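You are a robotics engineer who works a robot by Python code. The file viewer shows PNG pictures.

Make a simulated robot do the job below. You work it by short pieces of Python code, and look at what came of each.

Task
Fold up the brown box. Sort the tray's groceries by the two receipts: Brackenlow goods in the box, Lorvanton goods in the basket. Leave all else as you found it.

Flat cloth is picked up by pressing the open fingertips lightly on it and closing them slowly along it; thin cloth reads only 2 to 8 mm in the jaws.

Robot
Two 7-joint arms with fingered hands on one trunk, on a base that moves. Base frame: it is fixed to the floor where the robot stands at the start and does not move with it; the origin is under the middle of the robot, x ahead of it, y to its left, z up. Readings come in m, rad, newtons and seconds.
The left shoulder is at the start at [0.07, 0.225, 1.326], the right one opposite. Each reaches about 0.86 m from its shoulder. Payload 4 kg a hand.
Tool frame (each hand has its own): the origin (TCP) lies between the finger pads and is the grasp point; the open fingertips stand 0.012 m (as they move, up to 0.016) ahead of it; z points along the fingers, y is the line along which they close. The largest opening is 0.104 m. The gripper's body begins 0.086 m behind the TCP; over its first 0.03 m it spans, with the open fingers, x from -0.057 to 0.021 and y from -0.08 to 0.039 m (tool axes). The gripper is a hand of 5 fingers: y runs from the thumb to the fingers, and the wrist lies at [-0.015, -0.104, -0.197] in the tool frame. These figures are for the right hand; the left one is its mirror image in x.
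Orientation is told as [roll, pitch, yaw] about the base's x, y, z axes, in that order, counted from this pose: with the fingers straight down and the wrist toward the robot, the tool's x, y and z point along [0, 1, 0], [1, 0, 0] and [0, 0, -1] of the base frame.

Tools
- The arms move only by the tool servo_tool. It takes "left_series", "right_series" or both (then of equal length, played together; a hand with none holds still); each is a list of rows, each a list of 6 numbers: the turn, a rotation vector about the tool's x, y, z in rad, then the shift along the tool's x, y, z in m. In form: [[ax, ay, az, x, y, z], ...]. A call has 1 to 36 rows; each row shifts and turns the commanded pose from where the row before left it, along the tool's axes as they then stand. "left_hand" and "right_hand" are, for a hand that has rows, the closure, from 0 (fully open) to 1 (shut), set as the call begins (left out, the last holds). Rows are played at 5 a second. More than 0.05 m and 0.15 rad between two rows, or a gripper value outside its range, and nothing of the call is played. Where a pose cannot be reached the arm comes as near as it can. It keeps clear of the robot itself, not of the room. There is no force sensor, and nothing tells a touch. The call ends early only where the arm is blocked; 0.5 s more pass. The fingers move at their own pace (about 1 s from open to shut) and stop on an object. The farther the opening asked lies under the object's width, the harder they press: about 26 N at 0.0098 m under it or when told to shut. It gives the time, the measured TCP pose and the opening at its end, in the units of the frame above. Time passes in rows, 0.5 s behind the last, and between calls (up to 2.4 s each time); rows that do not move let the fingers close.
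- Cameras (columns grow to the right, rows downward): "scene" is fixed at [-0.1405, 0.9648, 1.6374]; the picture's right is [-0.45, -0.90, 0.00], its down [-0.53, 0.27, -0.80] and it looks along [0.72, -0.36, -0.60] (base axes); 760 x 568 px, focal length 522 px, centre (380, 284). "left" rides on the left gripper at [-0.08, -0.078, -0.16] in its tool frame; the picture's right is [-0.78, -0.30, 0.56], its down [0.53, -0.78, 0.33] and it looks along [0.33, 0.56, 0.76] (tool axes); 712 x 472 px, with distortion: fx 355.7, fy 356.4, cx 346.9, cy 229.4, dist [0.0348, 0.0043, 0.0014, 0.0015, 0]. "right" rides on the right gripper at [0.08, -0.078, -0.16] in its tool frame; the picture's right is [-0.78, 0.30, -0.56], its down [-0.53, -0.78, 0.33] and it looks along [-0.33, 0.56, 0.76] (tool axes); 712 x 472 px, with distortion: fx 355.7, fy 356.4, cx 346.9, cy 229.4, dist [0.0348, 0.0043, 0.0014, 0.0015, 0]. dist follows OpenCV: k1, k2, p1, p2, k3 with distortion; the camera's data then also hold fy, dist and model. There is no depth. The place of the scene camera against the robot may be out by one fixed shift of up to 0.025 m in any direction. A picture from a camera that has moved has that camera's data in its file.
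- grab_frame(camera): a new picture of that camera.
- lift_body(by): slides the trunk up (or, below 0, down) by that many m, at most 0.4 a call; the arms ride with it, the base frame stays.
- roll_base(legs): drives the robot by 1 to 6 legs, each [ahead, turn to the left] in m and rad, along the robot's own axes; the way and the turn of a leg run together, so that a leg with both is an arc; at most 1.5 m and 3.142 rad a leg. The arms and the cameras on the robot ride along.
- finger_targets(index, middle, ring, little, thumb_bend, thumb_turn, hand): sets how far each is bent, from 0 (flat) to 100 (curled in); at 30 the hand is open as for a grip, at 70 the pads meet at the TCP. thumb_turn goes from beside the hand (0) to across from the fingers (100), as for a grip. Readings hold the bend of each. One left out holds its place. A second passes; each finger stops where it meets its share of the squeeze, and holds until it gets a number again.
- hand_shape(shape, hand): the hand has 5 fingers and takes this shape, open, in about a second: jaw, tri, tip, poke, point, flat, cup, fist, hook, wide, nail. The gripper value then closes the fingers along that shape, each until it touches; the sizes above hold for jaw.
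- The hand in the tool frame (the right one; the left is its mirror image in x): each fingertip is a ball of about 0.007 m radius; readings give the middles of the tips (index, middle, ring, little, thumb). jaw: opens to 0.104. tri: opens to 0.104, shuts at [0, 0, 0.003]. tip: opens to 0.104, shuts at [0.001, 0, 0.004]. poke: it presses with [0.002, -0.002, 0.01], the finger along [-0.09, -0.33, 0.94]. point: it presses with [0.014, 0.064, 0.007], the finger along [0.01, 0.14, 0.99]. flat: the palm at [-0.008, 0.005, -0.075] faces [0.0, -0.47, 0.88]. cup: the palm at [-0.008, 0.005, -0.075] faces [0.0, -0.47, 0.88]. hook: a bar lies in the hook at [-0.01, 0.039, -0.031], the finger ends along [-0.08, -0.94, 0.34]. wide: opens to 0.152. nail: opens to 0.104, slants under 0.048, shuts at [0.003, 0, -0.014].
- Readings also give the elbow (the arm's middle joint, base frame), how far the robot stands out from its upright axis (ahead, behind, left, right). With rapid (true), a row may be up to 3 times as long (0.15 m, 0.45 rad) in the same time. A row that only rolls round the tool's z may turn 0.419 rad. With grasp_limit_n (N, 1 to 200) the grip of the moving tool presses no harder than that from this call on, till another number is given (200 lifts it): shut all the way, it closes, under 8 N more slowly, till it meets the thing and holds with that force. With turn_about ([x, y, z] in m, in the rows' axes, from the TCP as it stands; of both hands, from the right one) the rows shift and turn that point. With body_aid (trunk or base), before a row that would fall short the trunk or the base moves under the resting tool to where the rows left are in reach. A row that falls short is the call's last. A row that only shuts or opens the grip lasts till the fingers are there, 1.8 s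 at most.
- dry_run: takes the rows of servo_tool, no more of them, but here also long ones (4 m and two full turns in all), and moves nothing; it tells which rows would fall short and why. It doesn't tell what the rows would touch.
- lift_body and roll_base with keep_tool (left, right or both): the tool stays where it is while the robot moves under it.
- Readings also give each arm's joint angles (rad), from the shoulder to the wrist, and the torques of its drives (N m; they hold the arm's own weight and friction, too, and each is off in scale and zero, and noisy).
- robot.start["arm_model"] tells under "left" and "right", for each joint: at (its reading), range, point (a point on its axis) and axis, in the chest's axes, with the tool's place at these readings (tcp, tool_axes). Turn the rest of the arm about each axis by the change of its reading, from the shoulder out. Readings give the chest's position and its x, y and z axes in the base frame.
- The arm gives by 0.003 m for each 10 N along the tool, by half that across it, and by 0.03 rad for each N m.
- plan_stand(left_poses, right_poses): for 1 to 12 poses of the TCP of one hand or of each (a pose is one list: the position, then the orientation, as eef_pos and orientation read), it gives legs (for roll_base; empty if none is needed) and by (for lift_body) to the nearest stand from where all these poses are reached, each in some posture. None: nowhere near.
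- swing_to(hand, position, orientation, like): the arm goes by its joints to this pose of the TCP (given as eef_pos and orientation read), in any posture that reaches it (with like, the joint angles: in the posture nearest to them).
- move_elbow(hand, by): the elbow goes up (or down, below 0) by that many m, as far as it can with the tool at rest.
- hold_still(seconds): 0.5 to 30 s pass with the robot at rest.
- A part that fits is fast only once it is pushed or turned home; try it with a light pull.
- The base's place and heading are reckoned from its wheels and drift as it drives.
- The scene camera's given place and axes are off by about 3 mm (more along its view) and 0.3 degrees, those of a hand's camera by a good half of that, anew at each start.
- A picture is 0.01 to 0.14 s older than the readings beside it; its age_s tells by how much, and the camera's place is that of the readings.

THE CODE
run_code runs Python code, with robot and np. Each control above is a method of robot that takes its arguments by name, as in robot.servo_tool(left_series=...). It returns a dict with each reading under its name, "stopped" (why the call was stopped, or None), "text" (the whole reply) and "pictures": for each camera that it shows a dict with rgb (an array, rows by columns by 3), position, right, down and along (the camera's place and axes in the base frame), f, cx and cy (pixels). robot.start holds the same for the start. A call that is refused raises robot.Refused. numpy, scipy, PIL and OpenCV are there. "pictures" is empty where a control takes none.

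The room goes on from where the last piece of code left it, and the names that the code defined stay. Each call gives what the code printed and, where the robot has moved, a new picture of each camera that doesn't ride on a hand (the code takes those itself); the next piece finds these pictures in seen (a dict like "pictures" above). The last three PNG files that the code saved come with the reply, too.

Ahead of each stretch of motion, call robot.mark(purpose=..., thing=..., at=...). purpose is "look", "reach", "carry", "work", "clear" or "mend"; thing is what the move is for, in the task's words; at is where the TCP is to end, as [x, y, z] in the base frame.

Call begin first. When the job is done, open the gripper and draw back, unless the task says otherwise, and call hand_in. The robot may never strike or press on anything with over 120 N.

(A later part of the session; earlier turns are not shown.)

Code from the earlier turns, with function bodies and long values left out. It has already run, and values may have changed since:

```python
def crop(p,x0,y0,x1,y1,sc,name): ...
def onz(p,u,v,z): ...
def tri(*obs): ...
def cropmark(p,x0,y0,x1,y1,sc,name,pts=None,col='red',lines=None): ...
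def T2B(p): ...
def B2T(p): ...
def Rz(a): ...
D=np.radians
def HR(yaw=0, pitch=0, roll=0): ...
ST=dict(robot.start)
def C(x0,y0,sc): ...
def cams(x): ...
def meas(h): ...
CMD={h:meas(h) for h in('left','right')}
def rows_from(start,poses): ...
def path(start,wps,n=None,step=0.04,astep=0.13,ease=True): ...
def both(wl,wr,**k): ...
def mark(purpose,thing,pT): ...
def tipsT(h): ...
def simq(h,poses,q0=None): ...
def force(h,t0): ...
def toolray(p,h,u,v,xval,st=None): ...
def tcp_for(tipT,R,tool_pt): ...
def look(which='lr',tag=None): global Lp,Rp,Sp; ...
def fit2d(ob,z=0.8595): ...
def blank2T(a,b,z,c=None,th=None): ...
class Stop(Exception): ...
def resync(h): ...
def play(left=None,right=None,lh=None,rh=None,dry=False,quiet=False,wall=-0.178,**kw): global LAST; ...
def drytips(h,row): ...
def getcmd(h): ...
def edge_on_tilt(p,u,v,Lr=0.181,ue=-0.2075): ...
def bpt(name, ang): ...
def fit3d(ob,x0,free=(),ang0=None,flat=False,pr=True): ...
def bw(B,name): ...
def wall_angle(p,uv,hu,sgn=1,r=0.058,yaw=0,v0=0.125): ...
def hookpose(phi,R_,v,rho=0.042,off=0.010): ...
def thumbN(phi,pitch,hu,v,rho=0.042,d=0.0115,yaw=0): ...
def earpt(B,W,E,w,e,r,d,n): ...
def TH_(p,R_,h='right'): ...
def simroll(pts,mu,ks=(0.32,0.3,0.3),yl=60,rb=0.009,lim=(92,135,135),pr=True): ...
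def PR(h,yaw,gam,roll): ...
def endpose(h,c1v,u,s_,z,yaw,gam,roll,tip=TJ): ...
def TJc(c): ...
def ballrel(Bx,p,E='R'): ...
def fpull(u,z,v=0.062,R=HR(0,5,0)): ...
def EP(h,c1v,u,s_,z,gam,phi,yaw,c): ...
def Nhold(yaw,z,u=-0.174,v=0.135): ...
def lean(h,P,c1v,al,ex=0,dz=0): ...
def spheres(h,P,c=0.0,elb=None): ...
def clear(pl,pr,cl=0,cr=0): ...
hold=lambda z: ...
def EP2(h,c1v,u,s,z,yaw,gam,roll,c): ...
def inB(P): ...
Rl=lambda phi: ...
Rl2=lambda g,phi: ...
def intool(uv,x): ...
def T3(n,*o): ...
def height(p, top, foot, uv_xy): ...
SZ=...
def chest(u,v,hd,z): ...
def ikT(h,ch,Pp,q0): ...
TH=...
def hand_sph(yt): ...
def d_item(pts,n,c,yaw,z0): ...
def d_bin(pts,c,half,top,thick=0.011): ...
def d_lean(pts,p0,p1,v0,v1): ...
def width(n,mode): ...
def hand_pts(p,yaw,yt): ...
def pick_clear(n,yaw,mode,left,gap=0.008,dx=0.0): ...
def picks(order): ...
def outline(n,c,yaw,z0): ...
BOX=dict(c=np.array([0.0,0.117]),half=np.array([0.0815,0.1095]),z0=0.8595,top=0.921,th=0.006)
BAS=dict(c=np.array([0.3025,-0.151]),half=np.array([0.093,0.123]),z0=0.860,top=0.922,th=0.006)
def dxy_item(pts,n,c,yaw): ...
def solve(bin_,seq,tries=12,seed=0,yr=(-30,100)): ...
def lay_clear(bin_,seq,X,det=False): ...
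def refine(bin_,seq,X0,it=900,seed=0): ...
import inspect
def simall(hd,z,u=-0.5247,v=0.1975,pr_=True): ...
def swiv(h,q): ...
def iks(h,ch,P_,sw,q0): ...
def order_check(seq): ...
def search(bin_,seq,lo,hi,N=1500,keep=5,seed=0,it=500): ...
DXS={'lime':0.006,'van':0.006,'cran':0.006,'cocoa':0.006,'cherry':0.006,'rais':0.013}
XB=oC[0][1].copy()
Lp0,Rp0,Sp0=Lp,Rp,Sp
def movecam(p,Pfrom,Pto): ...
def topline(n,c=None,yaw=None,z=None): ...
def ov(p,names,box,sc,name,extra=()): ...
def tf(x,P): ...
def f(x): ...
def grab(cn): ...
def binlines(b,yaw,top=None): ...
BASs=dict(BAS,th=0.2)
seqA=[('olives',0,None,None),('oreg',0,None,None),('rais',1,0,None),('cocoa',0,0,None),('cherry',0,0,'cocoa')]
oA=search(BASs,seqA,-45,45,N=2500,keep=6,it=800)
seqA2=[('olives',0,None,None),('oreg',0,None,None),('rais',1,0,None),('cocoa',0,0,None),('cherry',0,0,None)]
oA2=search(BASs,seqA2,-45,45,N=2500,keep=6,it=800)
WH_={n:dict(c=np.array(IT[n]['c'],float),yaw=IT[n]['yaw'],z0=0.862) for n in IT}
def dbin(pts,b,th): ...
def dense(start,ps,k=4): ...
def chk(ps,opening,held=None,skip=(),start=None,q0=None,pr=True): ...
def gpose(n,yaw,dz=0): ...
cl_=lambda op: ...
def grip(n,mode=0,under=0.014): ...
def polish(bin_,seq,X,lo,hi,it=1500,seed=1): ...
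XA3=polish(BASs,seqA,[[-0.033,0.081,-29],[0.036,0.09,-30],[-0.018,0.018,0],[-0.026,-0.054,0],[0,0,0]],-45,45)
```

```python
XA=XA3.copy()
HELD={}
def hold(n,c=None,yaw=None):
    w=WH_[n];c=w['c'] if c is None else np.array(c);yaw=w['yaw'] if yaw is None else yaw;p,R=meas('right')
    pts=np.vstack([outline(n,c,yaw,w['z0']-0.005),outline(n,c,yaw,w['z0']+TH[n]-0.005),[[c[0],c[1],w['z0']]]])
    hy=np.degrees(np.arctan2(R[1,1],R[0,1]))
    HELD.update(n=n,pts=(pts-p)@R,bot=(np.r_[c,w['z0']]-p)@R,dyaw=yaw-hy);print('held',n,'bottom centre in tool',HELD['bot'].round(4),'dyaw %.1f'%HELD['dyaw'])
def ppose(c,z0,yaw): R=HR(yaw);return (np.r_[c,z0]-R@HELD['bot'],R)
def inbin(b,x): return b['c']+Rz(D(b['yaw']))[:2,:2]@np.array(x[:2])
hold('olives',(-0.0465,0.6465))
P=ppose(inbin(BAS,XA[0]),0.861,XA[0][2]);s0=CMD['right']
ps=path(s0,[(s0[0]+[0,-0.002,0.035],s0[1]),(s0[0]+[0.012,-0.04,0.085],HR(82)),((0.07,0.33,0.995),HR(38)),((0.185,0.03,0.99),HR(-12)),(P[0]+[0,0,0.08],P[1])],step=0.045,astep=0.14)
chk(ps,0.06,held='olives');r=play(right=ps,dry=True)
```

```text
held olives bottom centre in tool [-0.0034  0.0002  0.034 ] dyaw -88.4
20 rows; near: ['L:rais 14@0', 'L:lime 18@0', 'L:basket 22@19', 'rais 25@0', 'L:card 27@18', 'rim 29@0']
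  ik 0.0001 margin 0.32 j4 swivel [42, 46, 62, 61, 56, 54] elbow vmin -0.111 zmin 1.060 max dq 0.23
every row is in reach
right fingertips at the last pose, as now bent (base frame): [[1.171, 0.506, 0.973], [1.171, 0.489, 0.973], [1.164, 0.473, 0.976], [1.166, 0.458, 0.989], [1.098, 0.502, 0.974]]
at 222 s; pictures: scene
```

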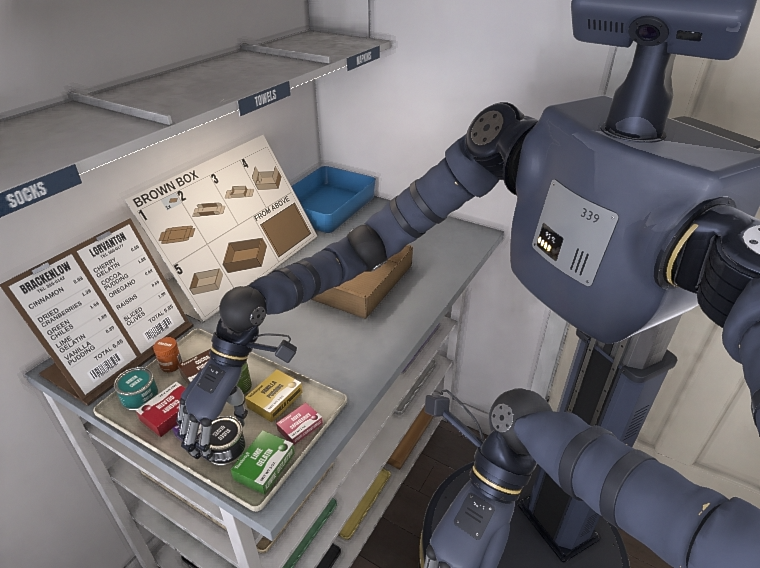

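```python
mark('carry','sliced olives',P[0])
r=play(right=ps)
look('')
cropmark(Rp,0,0,712,472,1.8,'a.png',lines=[T2B(l) for l in binlines(BAS,0)])
ov(Sp,[],(270,140,430,330),5,'b.png',extra=binlines(BOX,2.2)+binlines(BAS,0))
```

```text
t 227.3 stopped None
left T [-0.4668  0.6759  0.9381] rpyT [ 0.1  0.1 82.7] open 0.0388 jaw elbow [-0.763  0.691  1.234]
   q [1.403, 0.874, -1.941, 2.274, 0.552, -1.536, 2.026] tau [12.28, 1.13, 7.23, 2.67, -0.67, -0.46, 0.11]
right T [ 0.2692 -0.0716  0.9769] rpyT [  0.   -0.2 -33.5] open 0.0588 jaw elbow [-0.125 -0.081  1.101]
   q [-0.511, 0.874, 1.07, 1.424, 0.426, -1.386, 0.803] tau [0.64, 17.82, 5.9, 5.06, -0.79, 0.66, 0.04]
base [-0.5267  0.1991] 57.73 chest z 1.2822
  err left [ 0.2  1.1 -1. ] [-0.2  0.  -0.1]
  err right [1.1 1.2 1.9] [-0.1 -0.2  0.1]
at 227 s; pictures: scene, a.png, b.png
```

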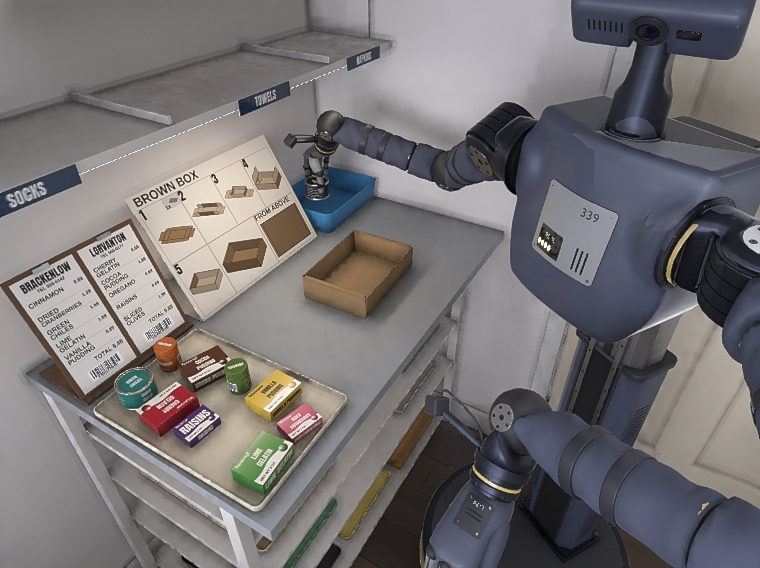

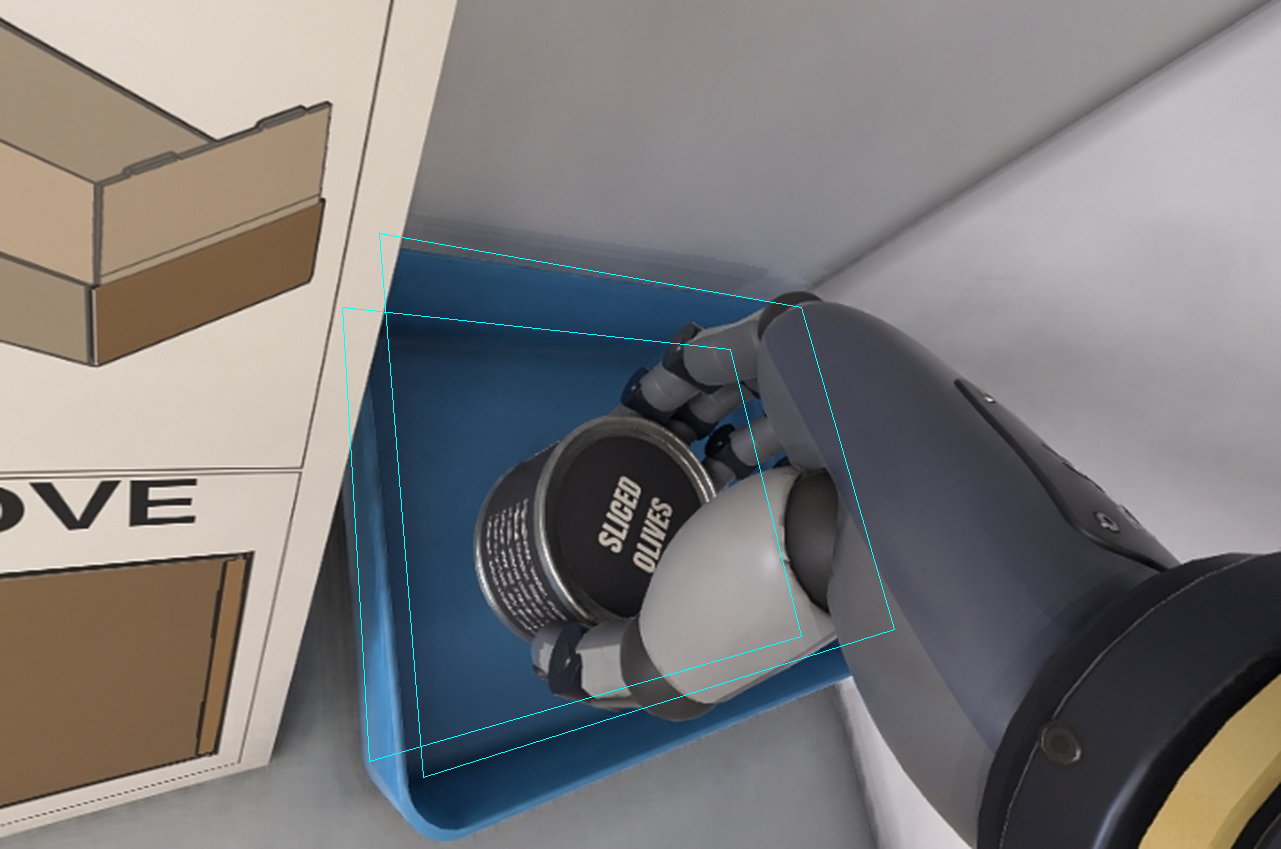

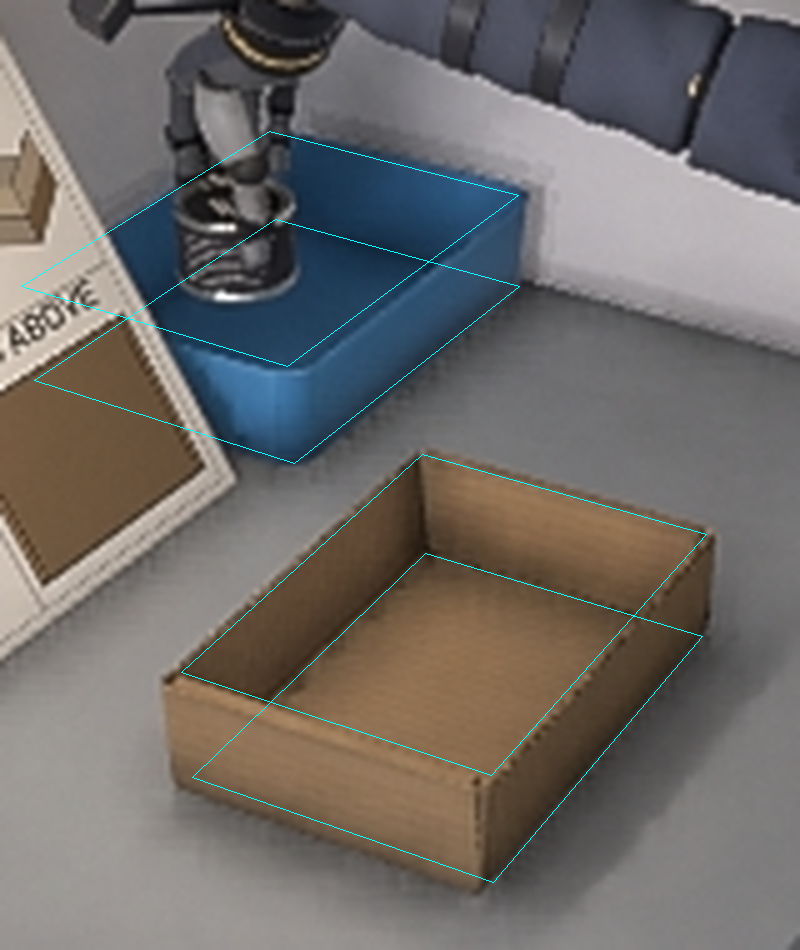

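```python
RpB,SpB=Rp,Sp
im=Rp['rgb'].astype(float);g_=(255*(im/255)**0.6).astype(np.uint8)
crop(g_,130,120,500,472,3.2,'a.png')
crop(Sp,280,150,390,245,10,'b.png')
c=C(0,0,1.8)
for nm,pts,z in[('far',[(402,249),(600,279),(760,304)],0.921),('near out',[(470,835),(650,762),(845,678)],0.921),('left',[(372,400),(395,650),(408,790)],0.921),('floor near',[(410,770),(600,705)],0.86),('floor far',[(390,335),(680,365)],0.86),('card',[(270,765)],0.857),('wall',[(850,720),(878,845)],0.857)]:
    print(nm,[B2T(onz(Rp,*c(*q),z))[:2].round(4) for q in pts])
print('card scene',B2T(onz(Sp,*C(270,140,5)(235,482),0.857)),tri((Rp,*c(270,765)),(Sp,*C(270,140,5)(235,482))))
print('card earlier',Rp0['position'])
```

```text
far [array([ 0.391 , -0.0363]), array([ 0.3928, -0.1284]), array([ 0.3941, -0.2387])]
near out [array([ 0.1904, -0.0408]), array([ 0.1911, -0.1095]), array([ 0.1954, -0.2274])]
left [array([ 0.3284, -0.0209]), array([ 0.2461, -0.0226]), array([ 0.2074, -0.0237])]
floor near [array([ 0.2026, -0.0423]), array([ 0.2049, -0.1291])]
floor far [array([ 0.3841, -0.0478]), array([ 0.381, -0.225])]
card [array([0.2172, 0.0032])]
wall [array([ 0.1582, -0.3004]), array([ 0.0959, -0.2957])]
card scene [0.2296 0.0008 0.857 ] (array([1.0512, 0.5426, 0.864 ]), [0.003550165378994321, 0.0035501653789943998])
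card earlier [0.7902 0.4674 1.1911]
at 227 s; pictures: a.png, b.png
```

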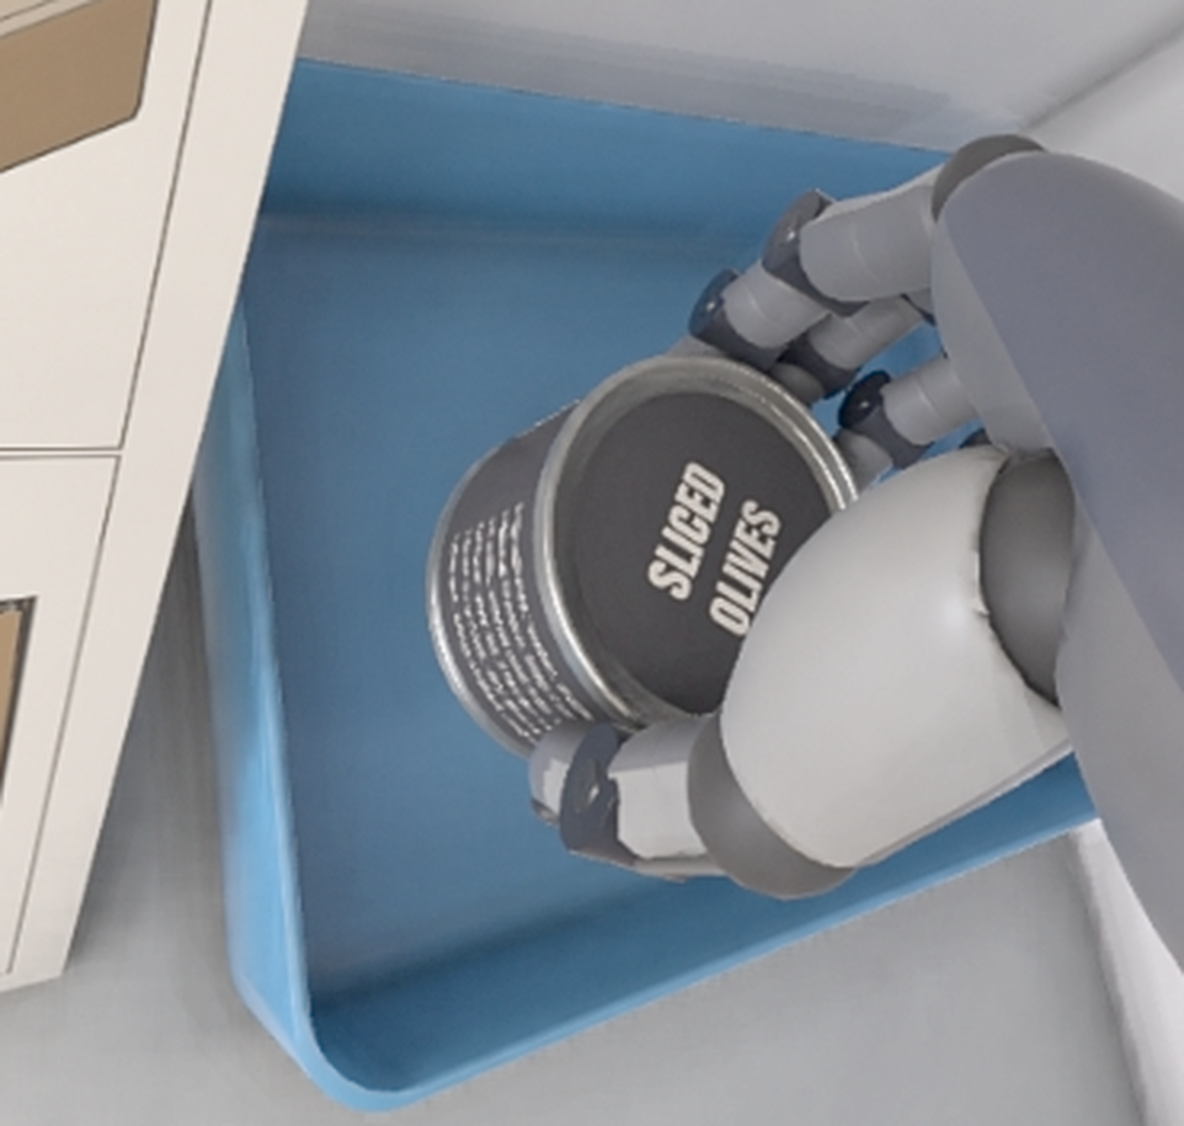

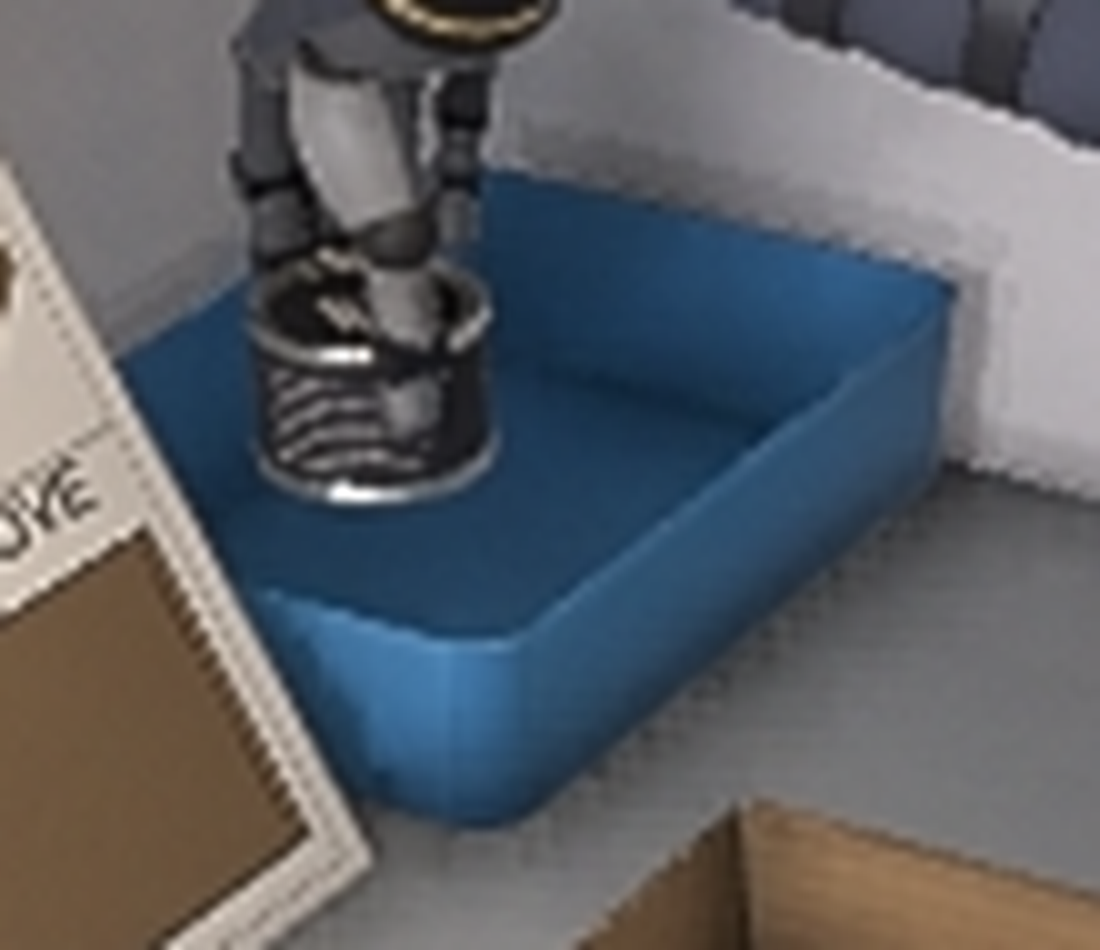

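```python
BAS['c']=np.array([0.2935,-0.151]);BAS['yaw']=1.0;BASs['c']=BAS['c']
exec(inspect.getsource(chk).replace('(0.228,0.857),(0.378,1.118),0.0,0.43','(0.217,0.857),(0.367,1.118),0.002,0.43').replace('0.415-pts','0.405-pts').replace('+0.287','+0.293'))
P=ppose(inbin(BAS,XA[0]),0.8588,XA[0][2]);s0=CMD['right']
ps=path(s0,[(P[0]+[0.001,0,0.05],P[1]),(P[0]+[0,0,0.012],P[1])],step=0.026)+[(P[0]+[0,0,0.004],P[1]),P]
m,_=chk(ps,0.06,held='olives');print(P[0])
m2,_=chk([P,(P[0]+[0,0,0.06],P[1])],0.073,skip=['olives'],start=P)
```

```text
6 rows; near: ['basket 9@5', 'L:basket 16@1', 'L:card 46@0', 'card 46@5', 'shelf 64@0', 'back 84@0']
  ik 0.0002 margin 0.64 j1 swivel [50, 51, 51, 51, 51, 52] elbow vmin -0.083 zmin 1.077 max dq 0.05
[ 0.2578 -0.0735  0.8928]
2 rows; near: ['basket 7@0', 'card 45@0', 'shelf 83@1', 'back 90@0', 'box 99@0', 'room 145@0']
  ik 0.0002 margin 0.62 j1 swivel [52, 52, 52, 52, 52, 51] elbow vmin -0.086 zmin 1.078 max dq 0.18
at 227 s; pictures: none, as the robot has not moved
```

```python
r=play(right=ps)
look('')
cropmark(Rp,100,60,560,472,2.4,'a.png',lines=[T2B(l) for l in binlines(BAS,1.0)])
```

```text
t 228.9 stopped None
left T [-0.4672  0.676   0.9381] rpyT [-0.   0.1 82.7] open 0.0388 jaw elbow [-0.763  0.694  1.235]
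   q [1.405, 0.874, -1.941, 2.274, 0.552, -1.536, 2.026] tau [11.88, 1.08, 7.58, 2.43, -0.66, -0.42, 0.09]
right T [ 0.2585 -0.0729  0.8975] rpyT [  0.   -0.3 -33.5] open 0.0588 jaw elbow [-0.145 -0.074  1.074]
   q [-0.475, 0.78, 0.948, 1.351, 0.36, -1.213, 0.848] tau [-0.01, 14.67, 4.65, 4.74, -0.32, 0.24, -0.05]
base [-0.5267  0.1991] 57.73 chest z 1.282
  err left [-0.2  1.3 -1. ] [-0.2 -0.1 -0.1]
  err right [0.6 0.5 4.7] [-0.2 -0.3  0.1]
at 229 s; pictures: scene, a.png
```

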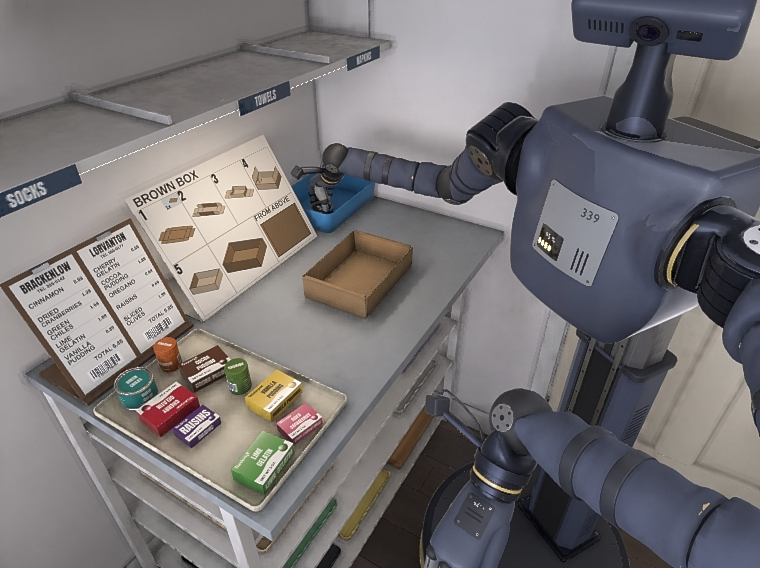

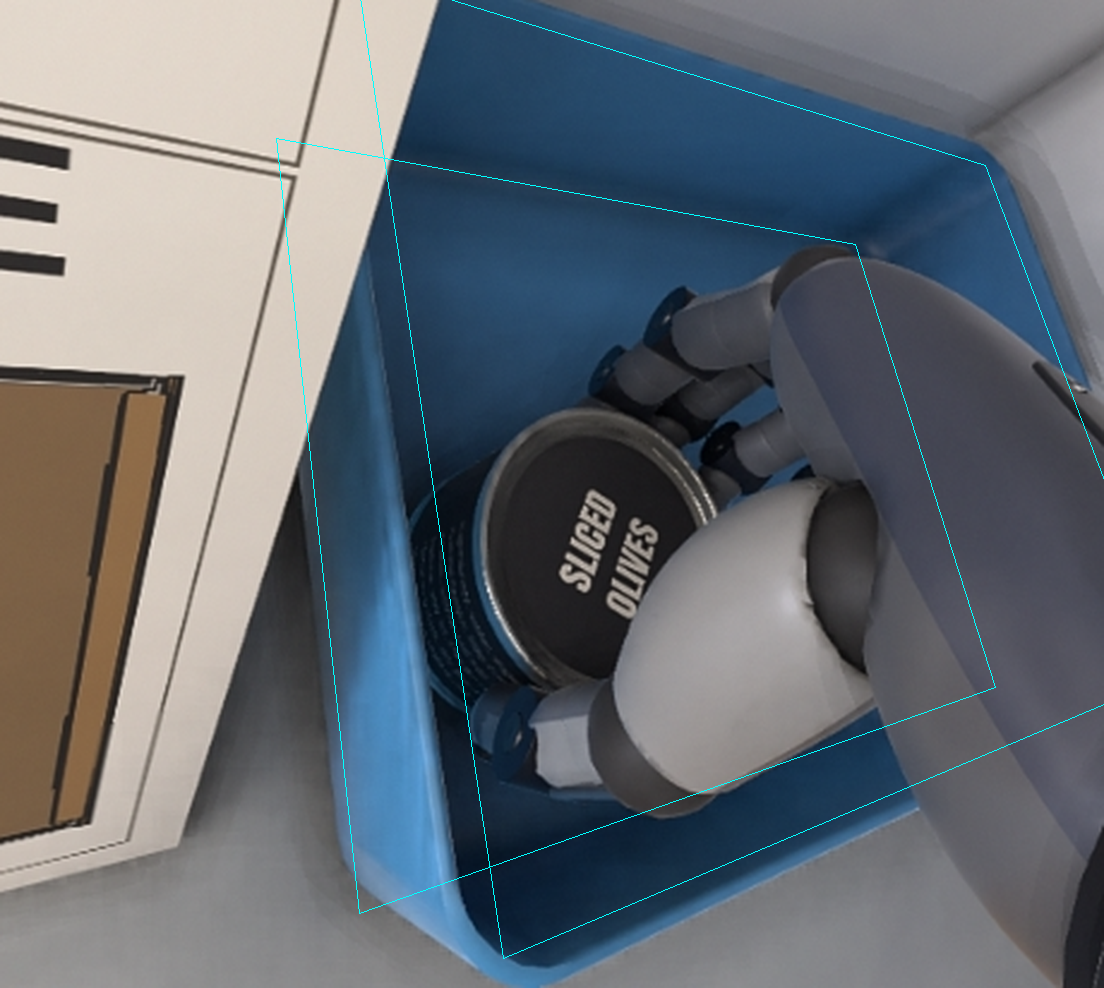

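```python
BAS['z0']=BASs['z0']=0.8635
def placed(z0):
    n=HELD['n'];p,R=meas('right');b=p+R@HELD['bot'];WH_[n]=dict(c=b[:2],yaw=np.degrees(np.arctan2(R[1,1],R[0,1]))+HELD['dyaw'],z0=z0);print('placed',n,b.round(4),round(WH_[n]['yaw'],1))
placed(0.8635)
def ev(ps,**kw):
    r=play(right=ps,dry=True) if kw.get('dry',True) else None
s0=CMD['right'];g=gpose('lime',3.5,0.0005);g=(g[0]+[0.002,0,0],g[1])
s1=(s0[0]+[0,0,0.004],s0[1]);s2=(s0[0]+[0,0,0.008],s0[1])
ps=[s1,s2]+path(s2,[(s0[0]+[0,0,0.045],s0[1]),(s0[0]+[-0.03,0.025,0.08],HR(-28)),((0.13,0.12,0.985),HR(0)),((0.0,0.42,0.985),HR(15)),(g[0]+[0.015,-0.025,0.075],HR(6)),(g[0]+[0,0,0.035],g[1]),(g[0]+[0,0,0.01],g[1])],step=0.046,astep=0.14)+[g]
m,o=chk(ps,0.075);print(o[-1][0].round(2));ev(ps)
```

```text
placed olives [ 0.2569 -0.076   0.8635] -121.9
25 rows; near: ['rim 2@24', 'lime 4@24', 'olives 5@0', 'basket 7@0', 'card 34@5', 'van 36@24']
  ik 0.0084 margin 0.02 j6 swivel [52, 51, 54, 51, 53, 49] elbow vmin -0.101 zmin 1.039 max dq 0.22
[ 0.85  0.15 -1.06  1.28  0.15 -1.8   1.75]
every row is in reach
right fingertips at the last pose, as now bent (base frame): [[0.444, 0.93, 0.881], [0.455, 0.917, 0.881], [0.459, 0.9, 0.884], [0.469, 0.889, 0.897], [0.388, 0.883, 0.882]]
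at 229 s; pictures: scene
```

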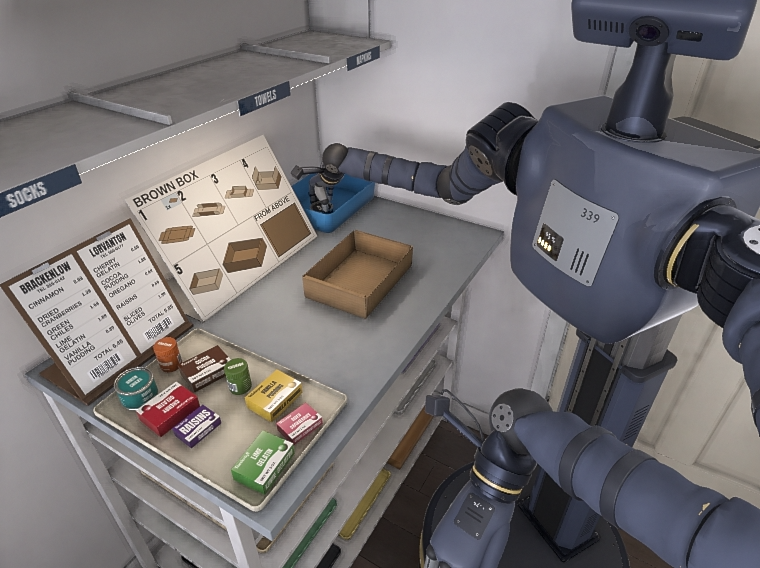

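```python
ps=[s1,s2]+path(s2,[(s0[0]+[0,0,0.045],s0[1]),(s0[0]+[-0.03,0.025,0.08],HR(-28)),((0.13,0.12,0.975),HR(2)),((-0.015,0.40,0.965),HR(22)),(g[0]+[0.025,-0.04,0.058],HR(12)),(g[0]+[0,0,0.03],g[1])],step=0.046,astep=0.14)
m,o=chk(ps,0.075);print(o[-1][0].round(2))
assert m>0.003 and max(x[1] for x in o)<0.002
mark('clear','sliced olives',ps[4][0])
k=5
# one flowing call; the mark for the reach is set as the hand is clear
r=play(right=ps[:2],rh=cl_(0.075),quiet=True);print(r['right_opening'])
mark('reach','lime gelatin',g[0])
r=play(right=ps[2:])
look('')
cropmark(Rp,150,100,600,472,2.6,'a.png',lines=[T2B(topline(n)) for n in('lime','cran','van')],pts=[T2B(t-[0,0,0.03]) for t in tipsT('right')])
crop(Sp,280,150,390,245,8,'b.png')
```

```text
23 rows; near: ['olives 5@0', 'basket 7@0', 'lime 18@22', 'oreg 28@18', 'card 31@5', 'rim 32@22']
  ik 0.0001 margin 0.08 j6 swivel [52, 51, 54, 52, 37, 25] elbow vmin -0.101 zmin 1.015 max dq 0.20
[ 0.69 -0.   -0.7   1.34 -0.24 -1.86  1.45]
0.0695
t 234.8 stopped None
left T [-0.4674  0.6761  0.9379] rpyT [-0.   0.1 82.7] open 0.0388 jaw elbow [-0.763  0.694  1.235]
   q [1.405, 0.876, -1.939, 2.276, 0.553, -1.538, 2.026] tau [12.22, 1.57, 7.44, 2.13, -0.71, -0.46, 0.08]
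right T [-0.125   0.6483  0.9162] rpyT [-0.2 -0.1  3.6] open 0.0771 jaw elbow [-0.196  0.327  1.032]
   q [0.681, -0.016, -0.675, 1.347, -0.264, -1.868, 1.428] tau [15.05, -2.38, 2.49, 6.6, -0.8, 0.13, -0.05]
base [-0.5267  0.1991] 57.73 chest z 1.2791
  err left [-0.4  1.4 -1.2] [-0.2 -0.1 -0.1]
  err right [1.7 0.3 1.7] [-0.2 -0.1  0.1]
at 235 s; pictures: scene, a.png, b.png
```

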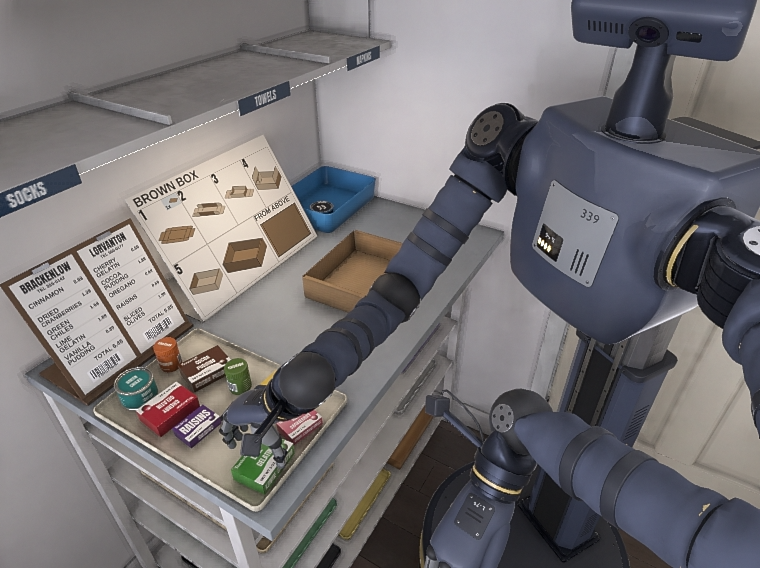

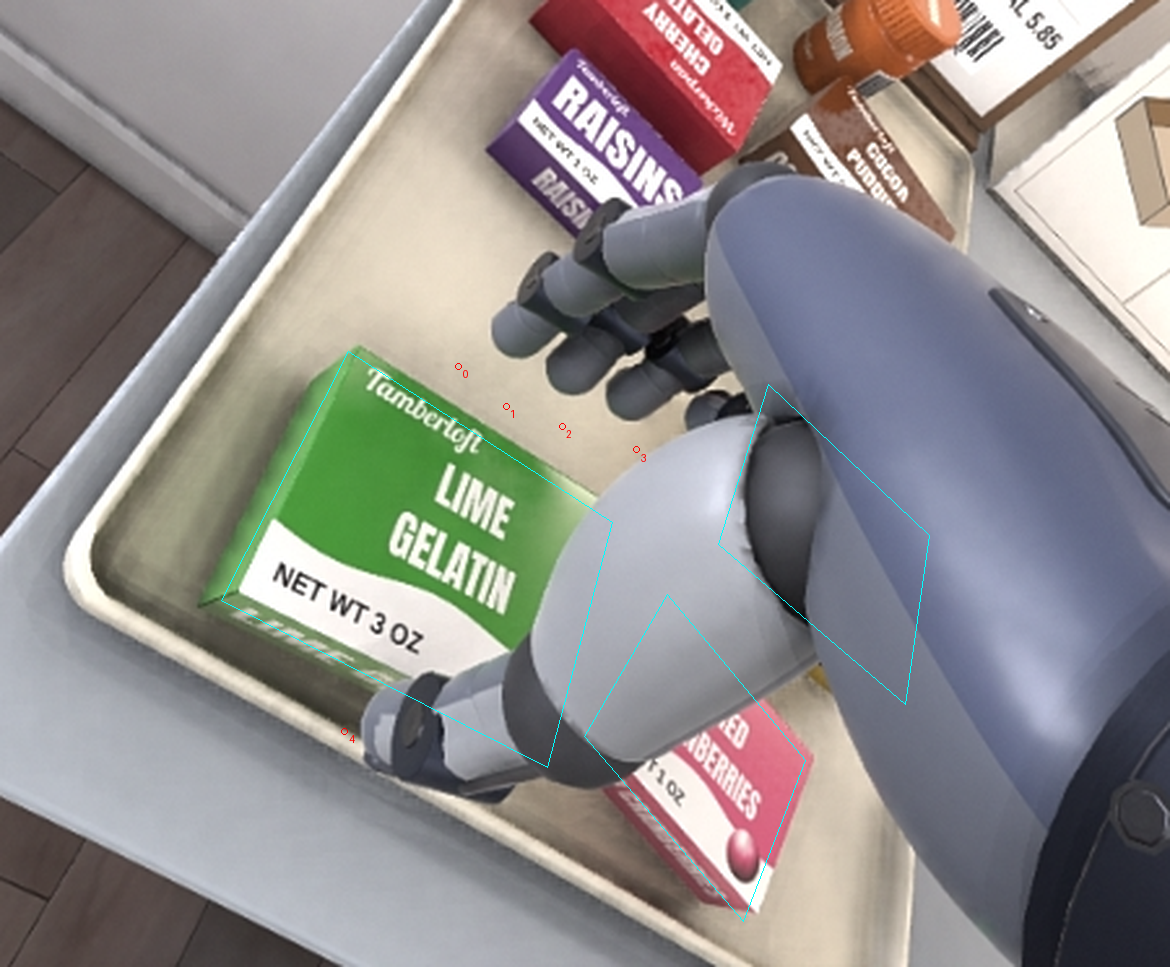

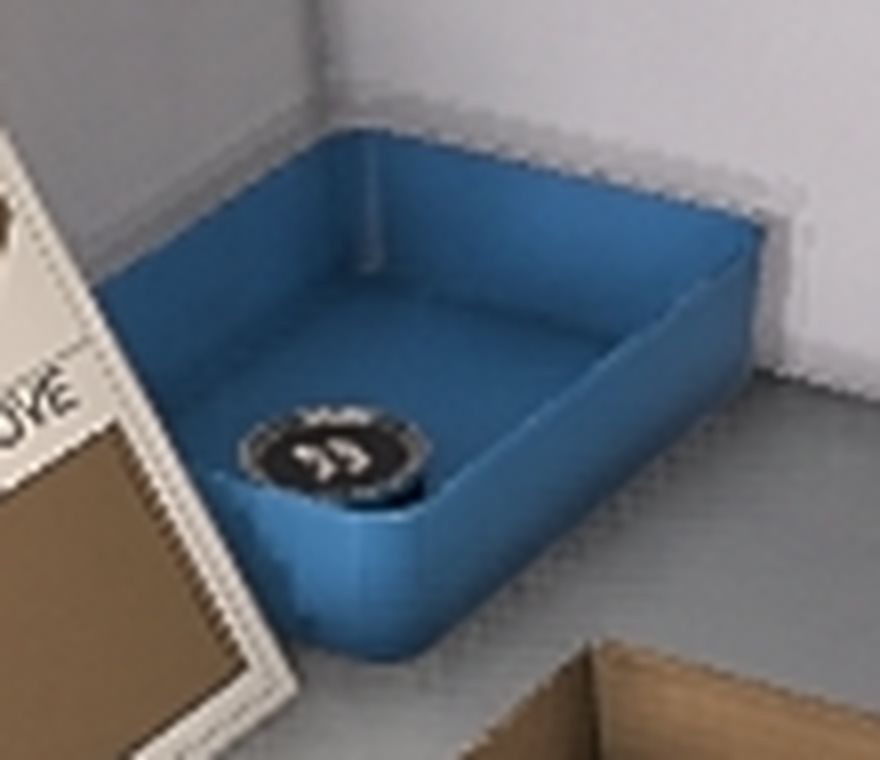

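```python
c=C(150,100,2.6)
q=[B2T(onz(Rp,*c(*uv),0.889)) for uv in[(360,347),(238,594)]];print(q,topline('lime')[:2])
WH_['lime']['c']=WH_['lime']['c']+((q[0]+q[1])/2-topline('lime')[:2].mean(0))[:2];print(WH_['lime'])
g=(g[0]+[0,-0.001,-0.0005],g[1])
ps=[(g[0]+[0,0,0.012],g[1]),(g[0]+[0,0,0.003],g[1]),g]
r=play(right=ps,quiet=True);print(meas('right')[0],r['right_bend'])
r=grip('lime',0,0.016)
look('r')
```

```text
[array([-0.0972,  0.6841,  0.889 ]), array([-0.1592,  0.6799,  0.889 ])] [[-0.0999  0.6858  0.889 ]
 [-0.1618  0.6821  0.889 ]]
{'c': array([-0.1257,  0.6401]), 'yaw': np.float64(3.462971873311672), 'z0': 0.862}
[-0.1255  0.6468  0.8847] [41.0, 41.0, 41.0, 44.0, 40.0, 99.0]
t 237.1 opening 0.0556 tips [[0.0055, 0.0344, 0.0039], [-0.0112, 0.034, 0.0038], [-0.0274, 0.0335, 0.0], [-0.0428, 0.0306, -0.0126], [-0.0006, -0.038, 0.0029]] [-0.1258  0.6468  0.885 ]
at 237 s; pictures: scene, r.png
```

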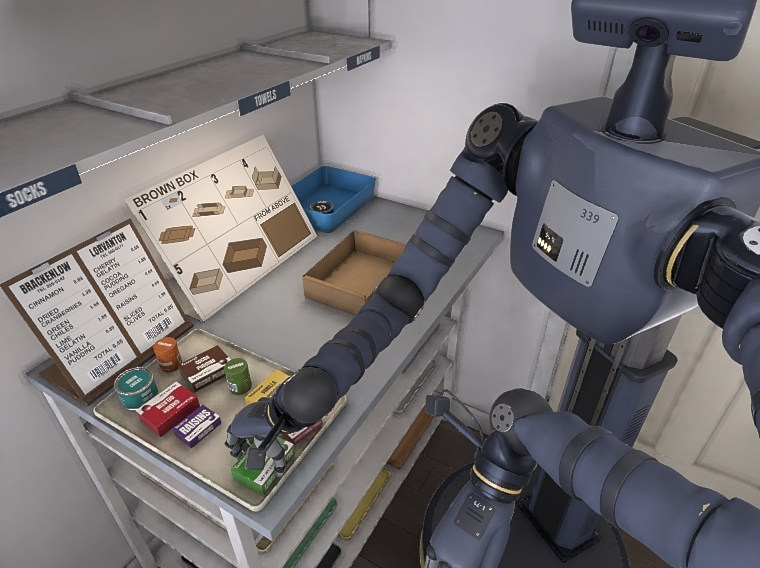

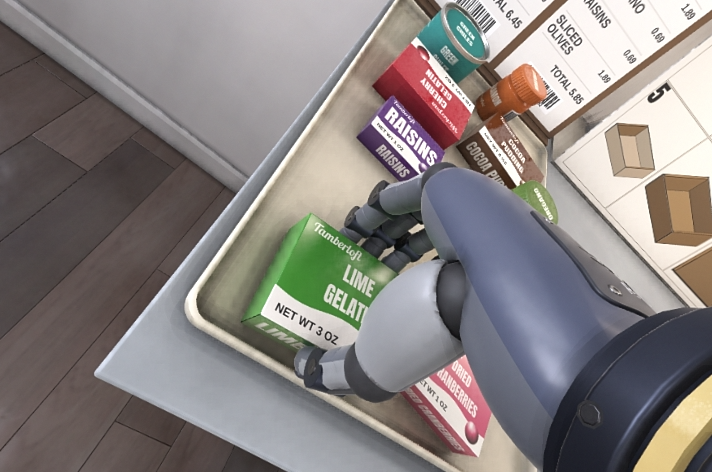

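```python
q=[B2T(onz(Rp,*uv,0.889)) for uv in[(311,213),(265,303)]];print(q)
hold('lime',(-0.1275,0.640),3.5)
P=ppose(inbin(BOX,XB[0])+[-0.005,0],0.8595,92.2);s0=CMD['right']
ps=path(s0,[(s0[0]+[0.001,0,0.03],s0[1]),(s0[0]+[0.015,-0.04,0.068],HR(14)),((-0.035,0.38,0.972),HR(52)),((0.02,0.15,0.972),HR(86)),(P[0]+[0,0,0.078],P[1])],step=0.046,astep=0.14)
m,o=chk(ps,0.058,held='lime');print(o[-1][0].round(2));ev(ps)
```

```text
[array([-0.097,  0.684,  0.889]), array([-0.1532,  0.6818,  0.889 ])]
held lime bottom centre in tool [-0.0066 -0.0021  0.023 ] dyaw -0.3
15 rows; near: ['rim 10@0', 'L:rim 10@0', 'L:cran 17@0', 'L:box 24@14', 'L:van 30@1', 'cran 35@0']
  ik 0.0002 margin 0.05 j1 swivel [23, 28, 42, 70, 75, 76] elbow vmin -0.166 zmin 1.010 max dq 0.35
[-1.1   0.68  1.14  1.93  1.77 -1.29 -1.15]
every row is in reach
right fingertips at the last pose, as now bent (base frame): [[0.824, 0.529, 0.958], [0.839, 0.538, 0.958], [0.853, 0.548, 0.962], [0.867, 0.554, 0.974], [0.87, 0.473, 0.959]]
at 237 s; pictures: scene
```

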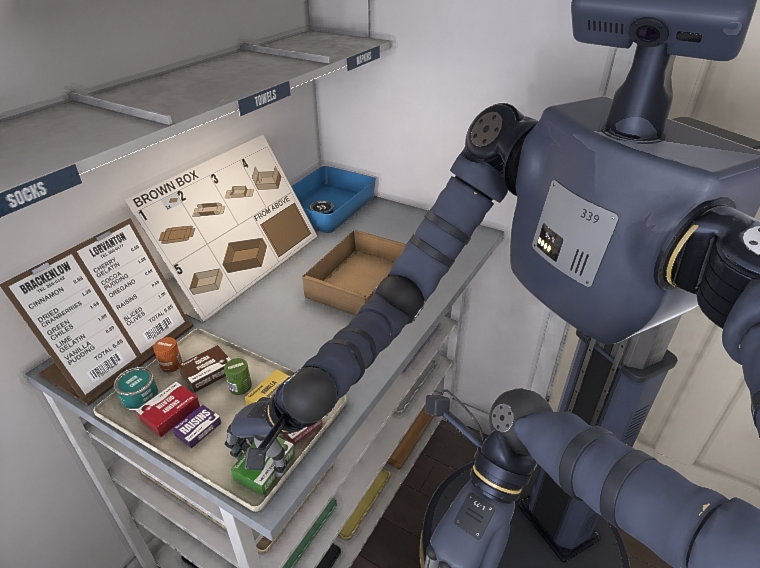

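```python
for mid,y1,m2,y2 in[((-0.035,0.38,0.972),30,(0.02,0.15,0.972),72),((-0.035,0.38,0.965),70,(0.02,0.15,0.965),90),((0.02,0.38,0.975),52,(0.05,0.17,0.968),84),((0.0,0.40,0.965),35,(0.05,0.17,0.965),60),((-0.07,0.38,0.965),45,(-0.01,0.16,0.965),75)]:
    ps=path(s0,[(s0[0]+[0.001,0,0.03],s0[1]),(s0[0]+[0.015,-0.04,0.06],HR(12)),(mid,HR(y1)),(m2,HR(y2)),(P[0]+[0,0,0.072],P[1])],step=0.046,astep=0.14)
    m,o=chk(ps,0.058,held='lime');print(o[-1][0].round(2),o[-1][2].round(3))
```

```text
16 rows; near: ['rim 10@0', 'L:rim 10@0', 'L:cran 16@1', 'L:box 20@15', 'L:van 26@1', 'cran 35@0']
  ik 0.0002 margin 0.02 j1 swivel [23, 30, 43, 68, 78, 79] elbow vmin -0.169 zmin 1.006 max dq 0.37
[-1.13  0.69  1.12  1.92  1.79 -1.25 -1.17] [-0.227 -0.169  1.167]
17 rows; near: ['rim 10@0', 'L:rim 10@0', 'L:cran 16@1', 'L:box 20@16', 'L:van 26@1', 'box 31@13']
  ik 0.0001 margin 0.06 j1 swivel [23, 31, 45, 73, 76, 77] elbow vmin -0.166 zmin 1.009 max dq 0.34
[-1.09  0.67  1.12  1.92  1.77 -1.28 -1.16] [-0.229 -0.166  1.158]
16 rows; near: ['rim 9@0', 'L:rim 10@0', 'L:cran 16@1', 'L:box 17@14', 'L:van 26@1', 'L:oreg 34@5']
  ik 0.0002 margin 0.09 j6 swivel [23, 31, 48, 68, 69, 71] elbow vmin -0.156 zmin 1.011 max dq 0.31
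[-1.    0.64  1.13  1.92  1.7  -1.37 -1.14] [-0.234 -0.156  1.134]
18 rows; near: ['rim 9@0', 'L:rim 10@0', 'L:box 15@16', 'L:cran 16@1', 'L:van 26@1', 'box 31@11']
  ik 0.0001 margin 0.05 j1 swivel [23, 30, 44, 69, 75, 78] elbow vmin -0.167 zmin 1.009 max dq 0.31
[-1.11  0.68  1.12  1.92  1.77 -1.27 -1.16] [-0.229 -0.167  1.161]
15 rows; near: ['rim 10@0', 'L:rim 10@0', 'L:cran 16@1', 'L:box 20@14', 'L:van 26@1', 'box 31@11']
  ik 0.0002 margin 0.02 j1 swivel [23, 28, 41, 74, 79, 79] elbow vmin -0.170 zmin 1.004 max dq 0.42
[-1.13  0.69  1.12  1.92  1.79 -1.25 -1.17] [-0.228 -0.169  1.167]
at 237 s; pictures: none, as the robot has not moved
```

```python
ps=path(s0,[(s0[0]+[0.001,0,0.03],s0[1]),(s0[0]+[0.02,-0.035,0.062],HR(13)),((0.03,0.38,0.975),HR(60)),((0.052,0.17,0.970),HR(88)),(P[0]+[0,0,0.075],P[1])],step=0.046,astep=0.14)
m,o=chk(ps,0.058,held='lime');print(o[-1][0].round(2),o[-1][2].round(3))
assert m>0.005 and max(x[1] for x in o)<0.002
mark('carry','lime gelatin',P[0])
r=play(right=ps)
look('')
cropmark(Rp,0,0,712,472,1.8,'a.png',lines=[T2B(l) for l in binlines(BOX,2.2)])
```

```text
16 rows; near: ['rim 9@0', 'L:rim 10@0', 'L:cran 16@1', 'L:box 19@14', 'L:oreg 25@4', 'L:van 29@1']
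  ik 0.0002 margin 0.11 j6 swivel [23, 32, 50, 69, 68, 69] elbow vmin -0.153 zmin 1.015 max dq 0.30
[-0.97  0.63  1.14  1.92  1.69 -1.4  -1.14] [-0.234 -0.153  1.128]
t 241.0 stopped None
left T [-0.4671  0.6759  0.9382] rpyT [ 0.1  0.1 82.7] open 0.0388 jaw elbow [-0.763  0.691  1.233]
   q [1.408, 0.876, -1.937, 2.278, 0.557, -1.539, 2.025] tau [12.17, 1.44, 7.39, 1.88, -0.61, -0.48, 0.05]
right T [0.0303 0.0814 0.9592] rpyT [-0.1  0.1 92.1] open 0.0552 jaw elbow [-0.236 -0.136  1.103]
   q [-0.866, 0.597, 1.157, 1.923, 1.623, -1.504, -1.117] tau [-3.24, 9.42, 6.08, 4.0, 0.66, 0.28, 0.04]
base [-0.5266  0.1992] 57.73 chest z 1.278
  err left [-0.   1.2 -0.9] [-0.2  0.  -0.1]
  err right [2.7 0.8 1.7] [-0.1 -0.1 -0.1]
at 241 s; pictures: scene, a.png
```

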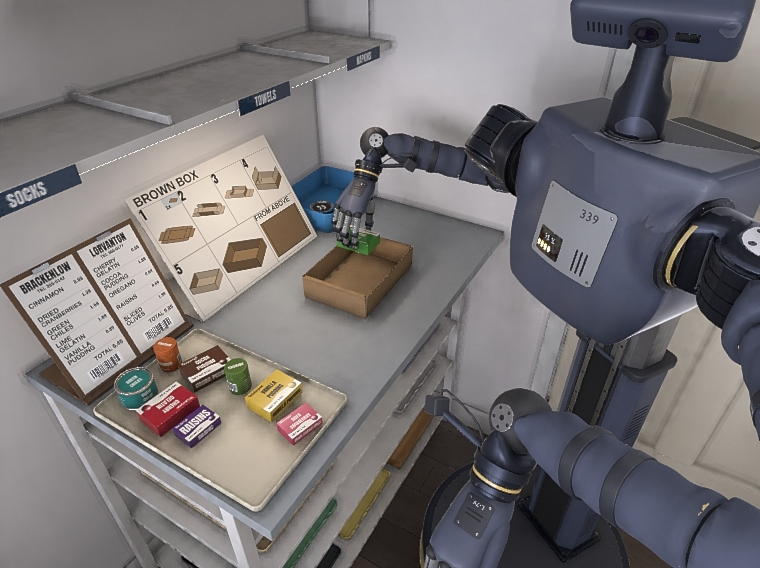

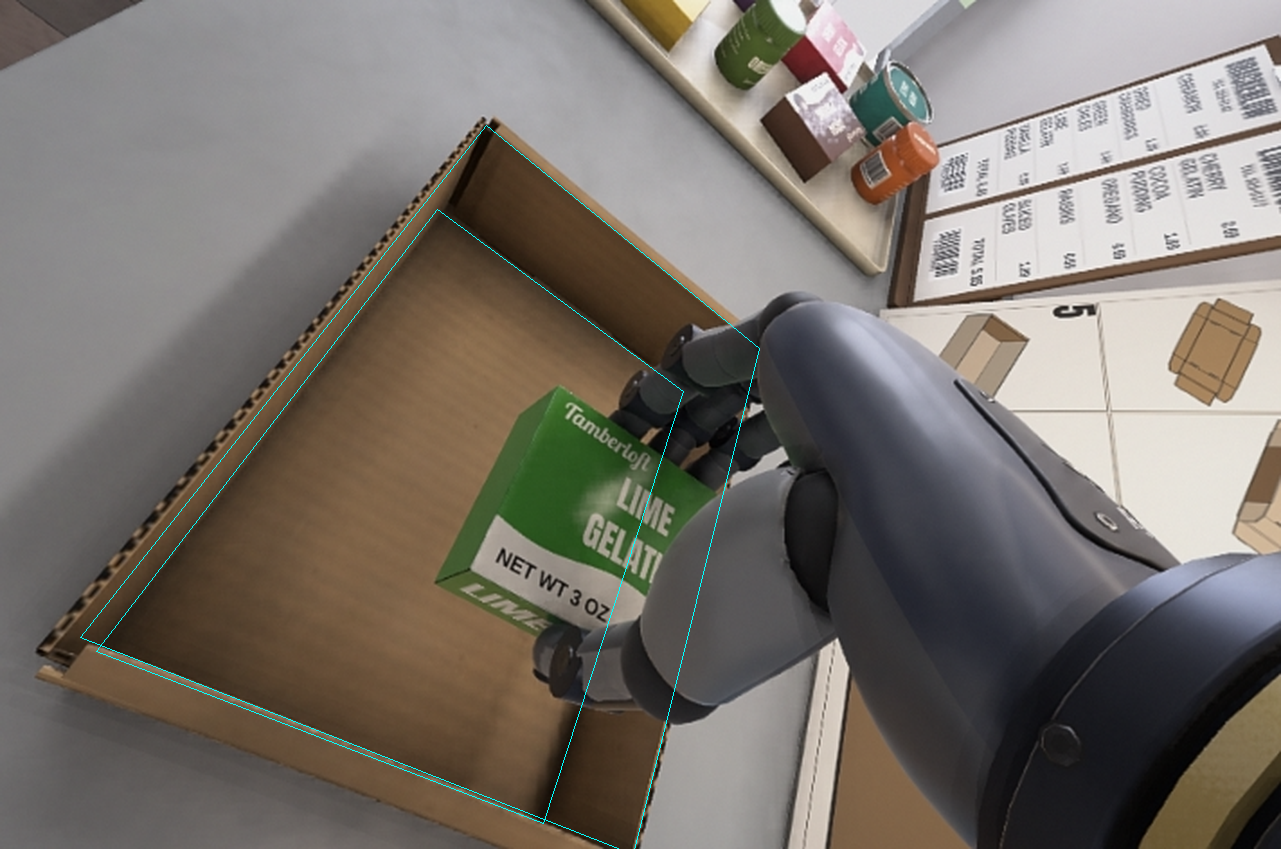

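```python
c=C(0,0,1.8)
for nm,pts in[('near wall',[(486,121),(300,343),(42,650)]),('far wall',[(667,728),(638,845)]),('right in',[(92,645),(350,748),(600,845)]),('left in',[(492,132),(690,300)])]:
    print(nm,[((B2T(onz(Rp,*c(*q),0.921))[:2]-BOX['c'])@Rz(D(2.2))[:2,:2]).round(4) for q in pts])
p,R=meas('right');zt=p[2]+0.004
print('carton top corners in tool',[((B2T(onz(Rp,*c(*q),zt))-p)@R).round(4) for q in[(558,386),(471,567)]],'bottom',[((B2T(onz(Rp,*c(*q),zt-0.027))-p)@R).round(4) for q in[(436,581),(519,417)]])
```

```text
near wall [array([-0.0829,  0.1115]), array([-0.0853, -0.0196]), array([-0.0859, -0.114 ])]
far wall [array([ 0.0825, -0.0722]), array([ 0.0823, -0.1068])]
right in [array([-0.0788, -0.1101]), array([-0.0147, -0.1112]), array([ 0.0685, -0.1106])]
left in [array([-0.0785,  0.1086]), array([0.0352, 0.1052])]
carton top corners in tool [array([ 0.036 ,  0.0298, -0.0041]), array([ 0.0363, -0.0304, -0.004 ])] bottom [array([ 0.0361, -0.0302,  0.023 ]), array([0.0359, 0.0291, 0.0229])]
at 241 s; pictures: none, as the robot has not moved
```

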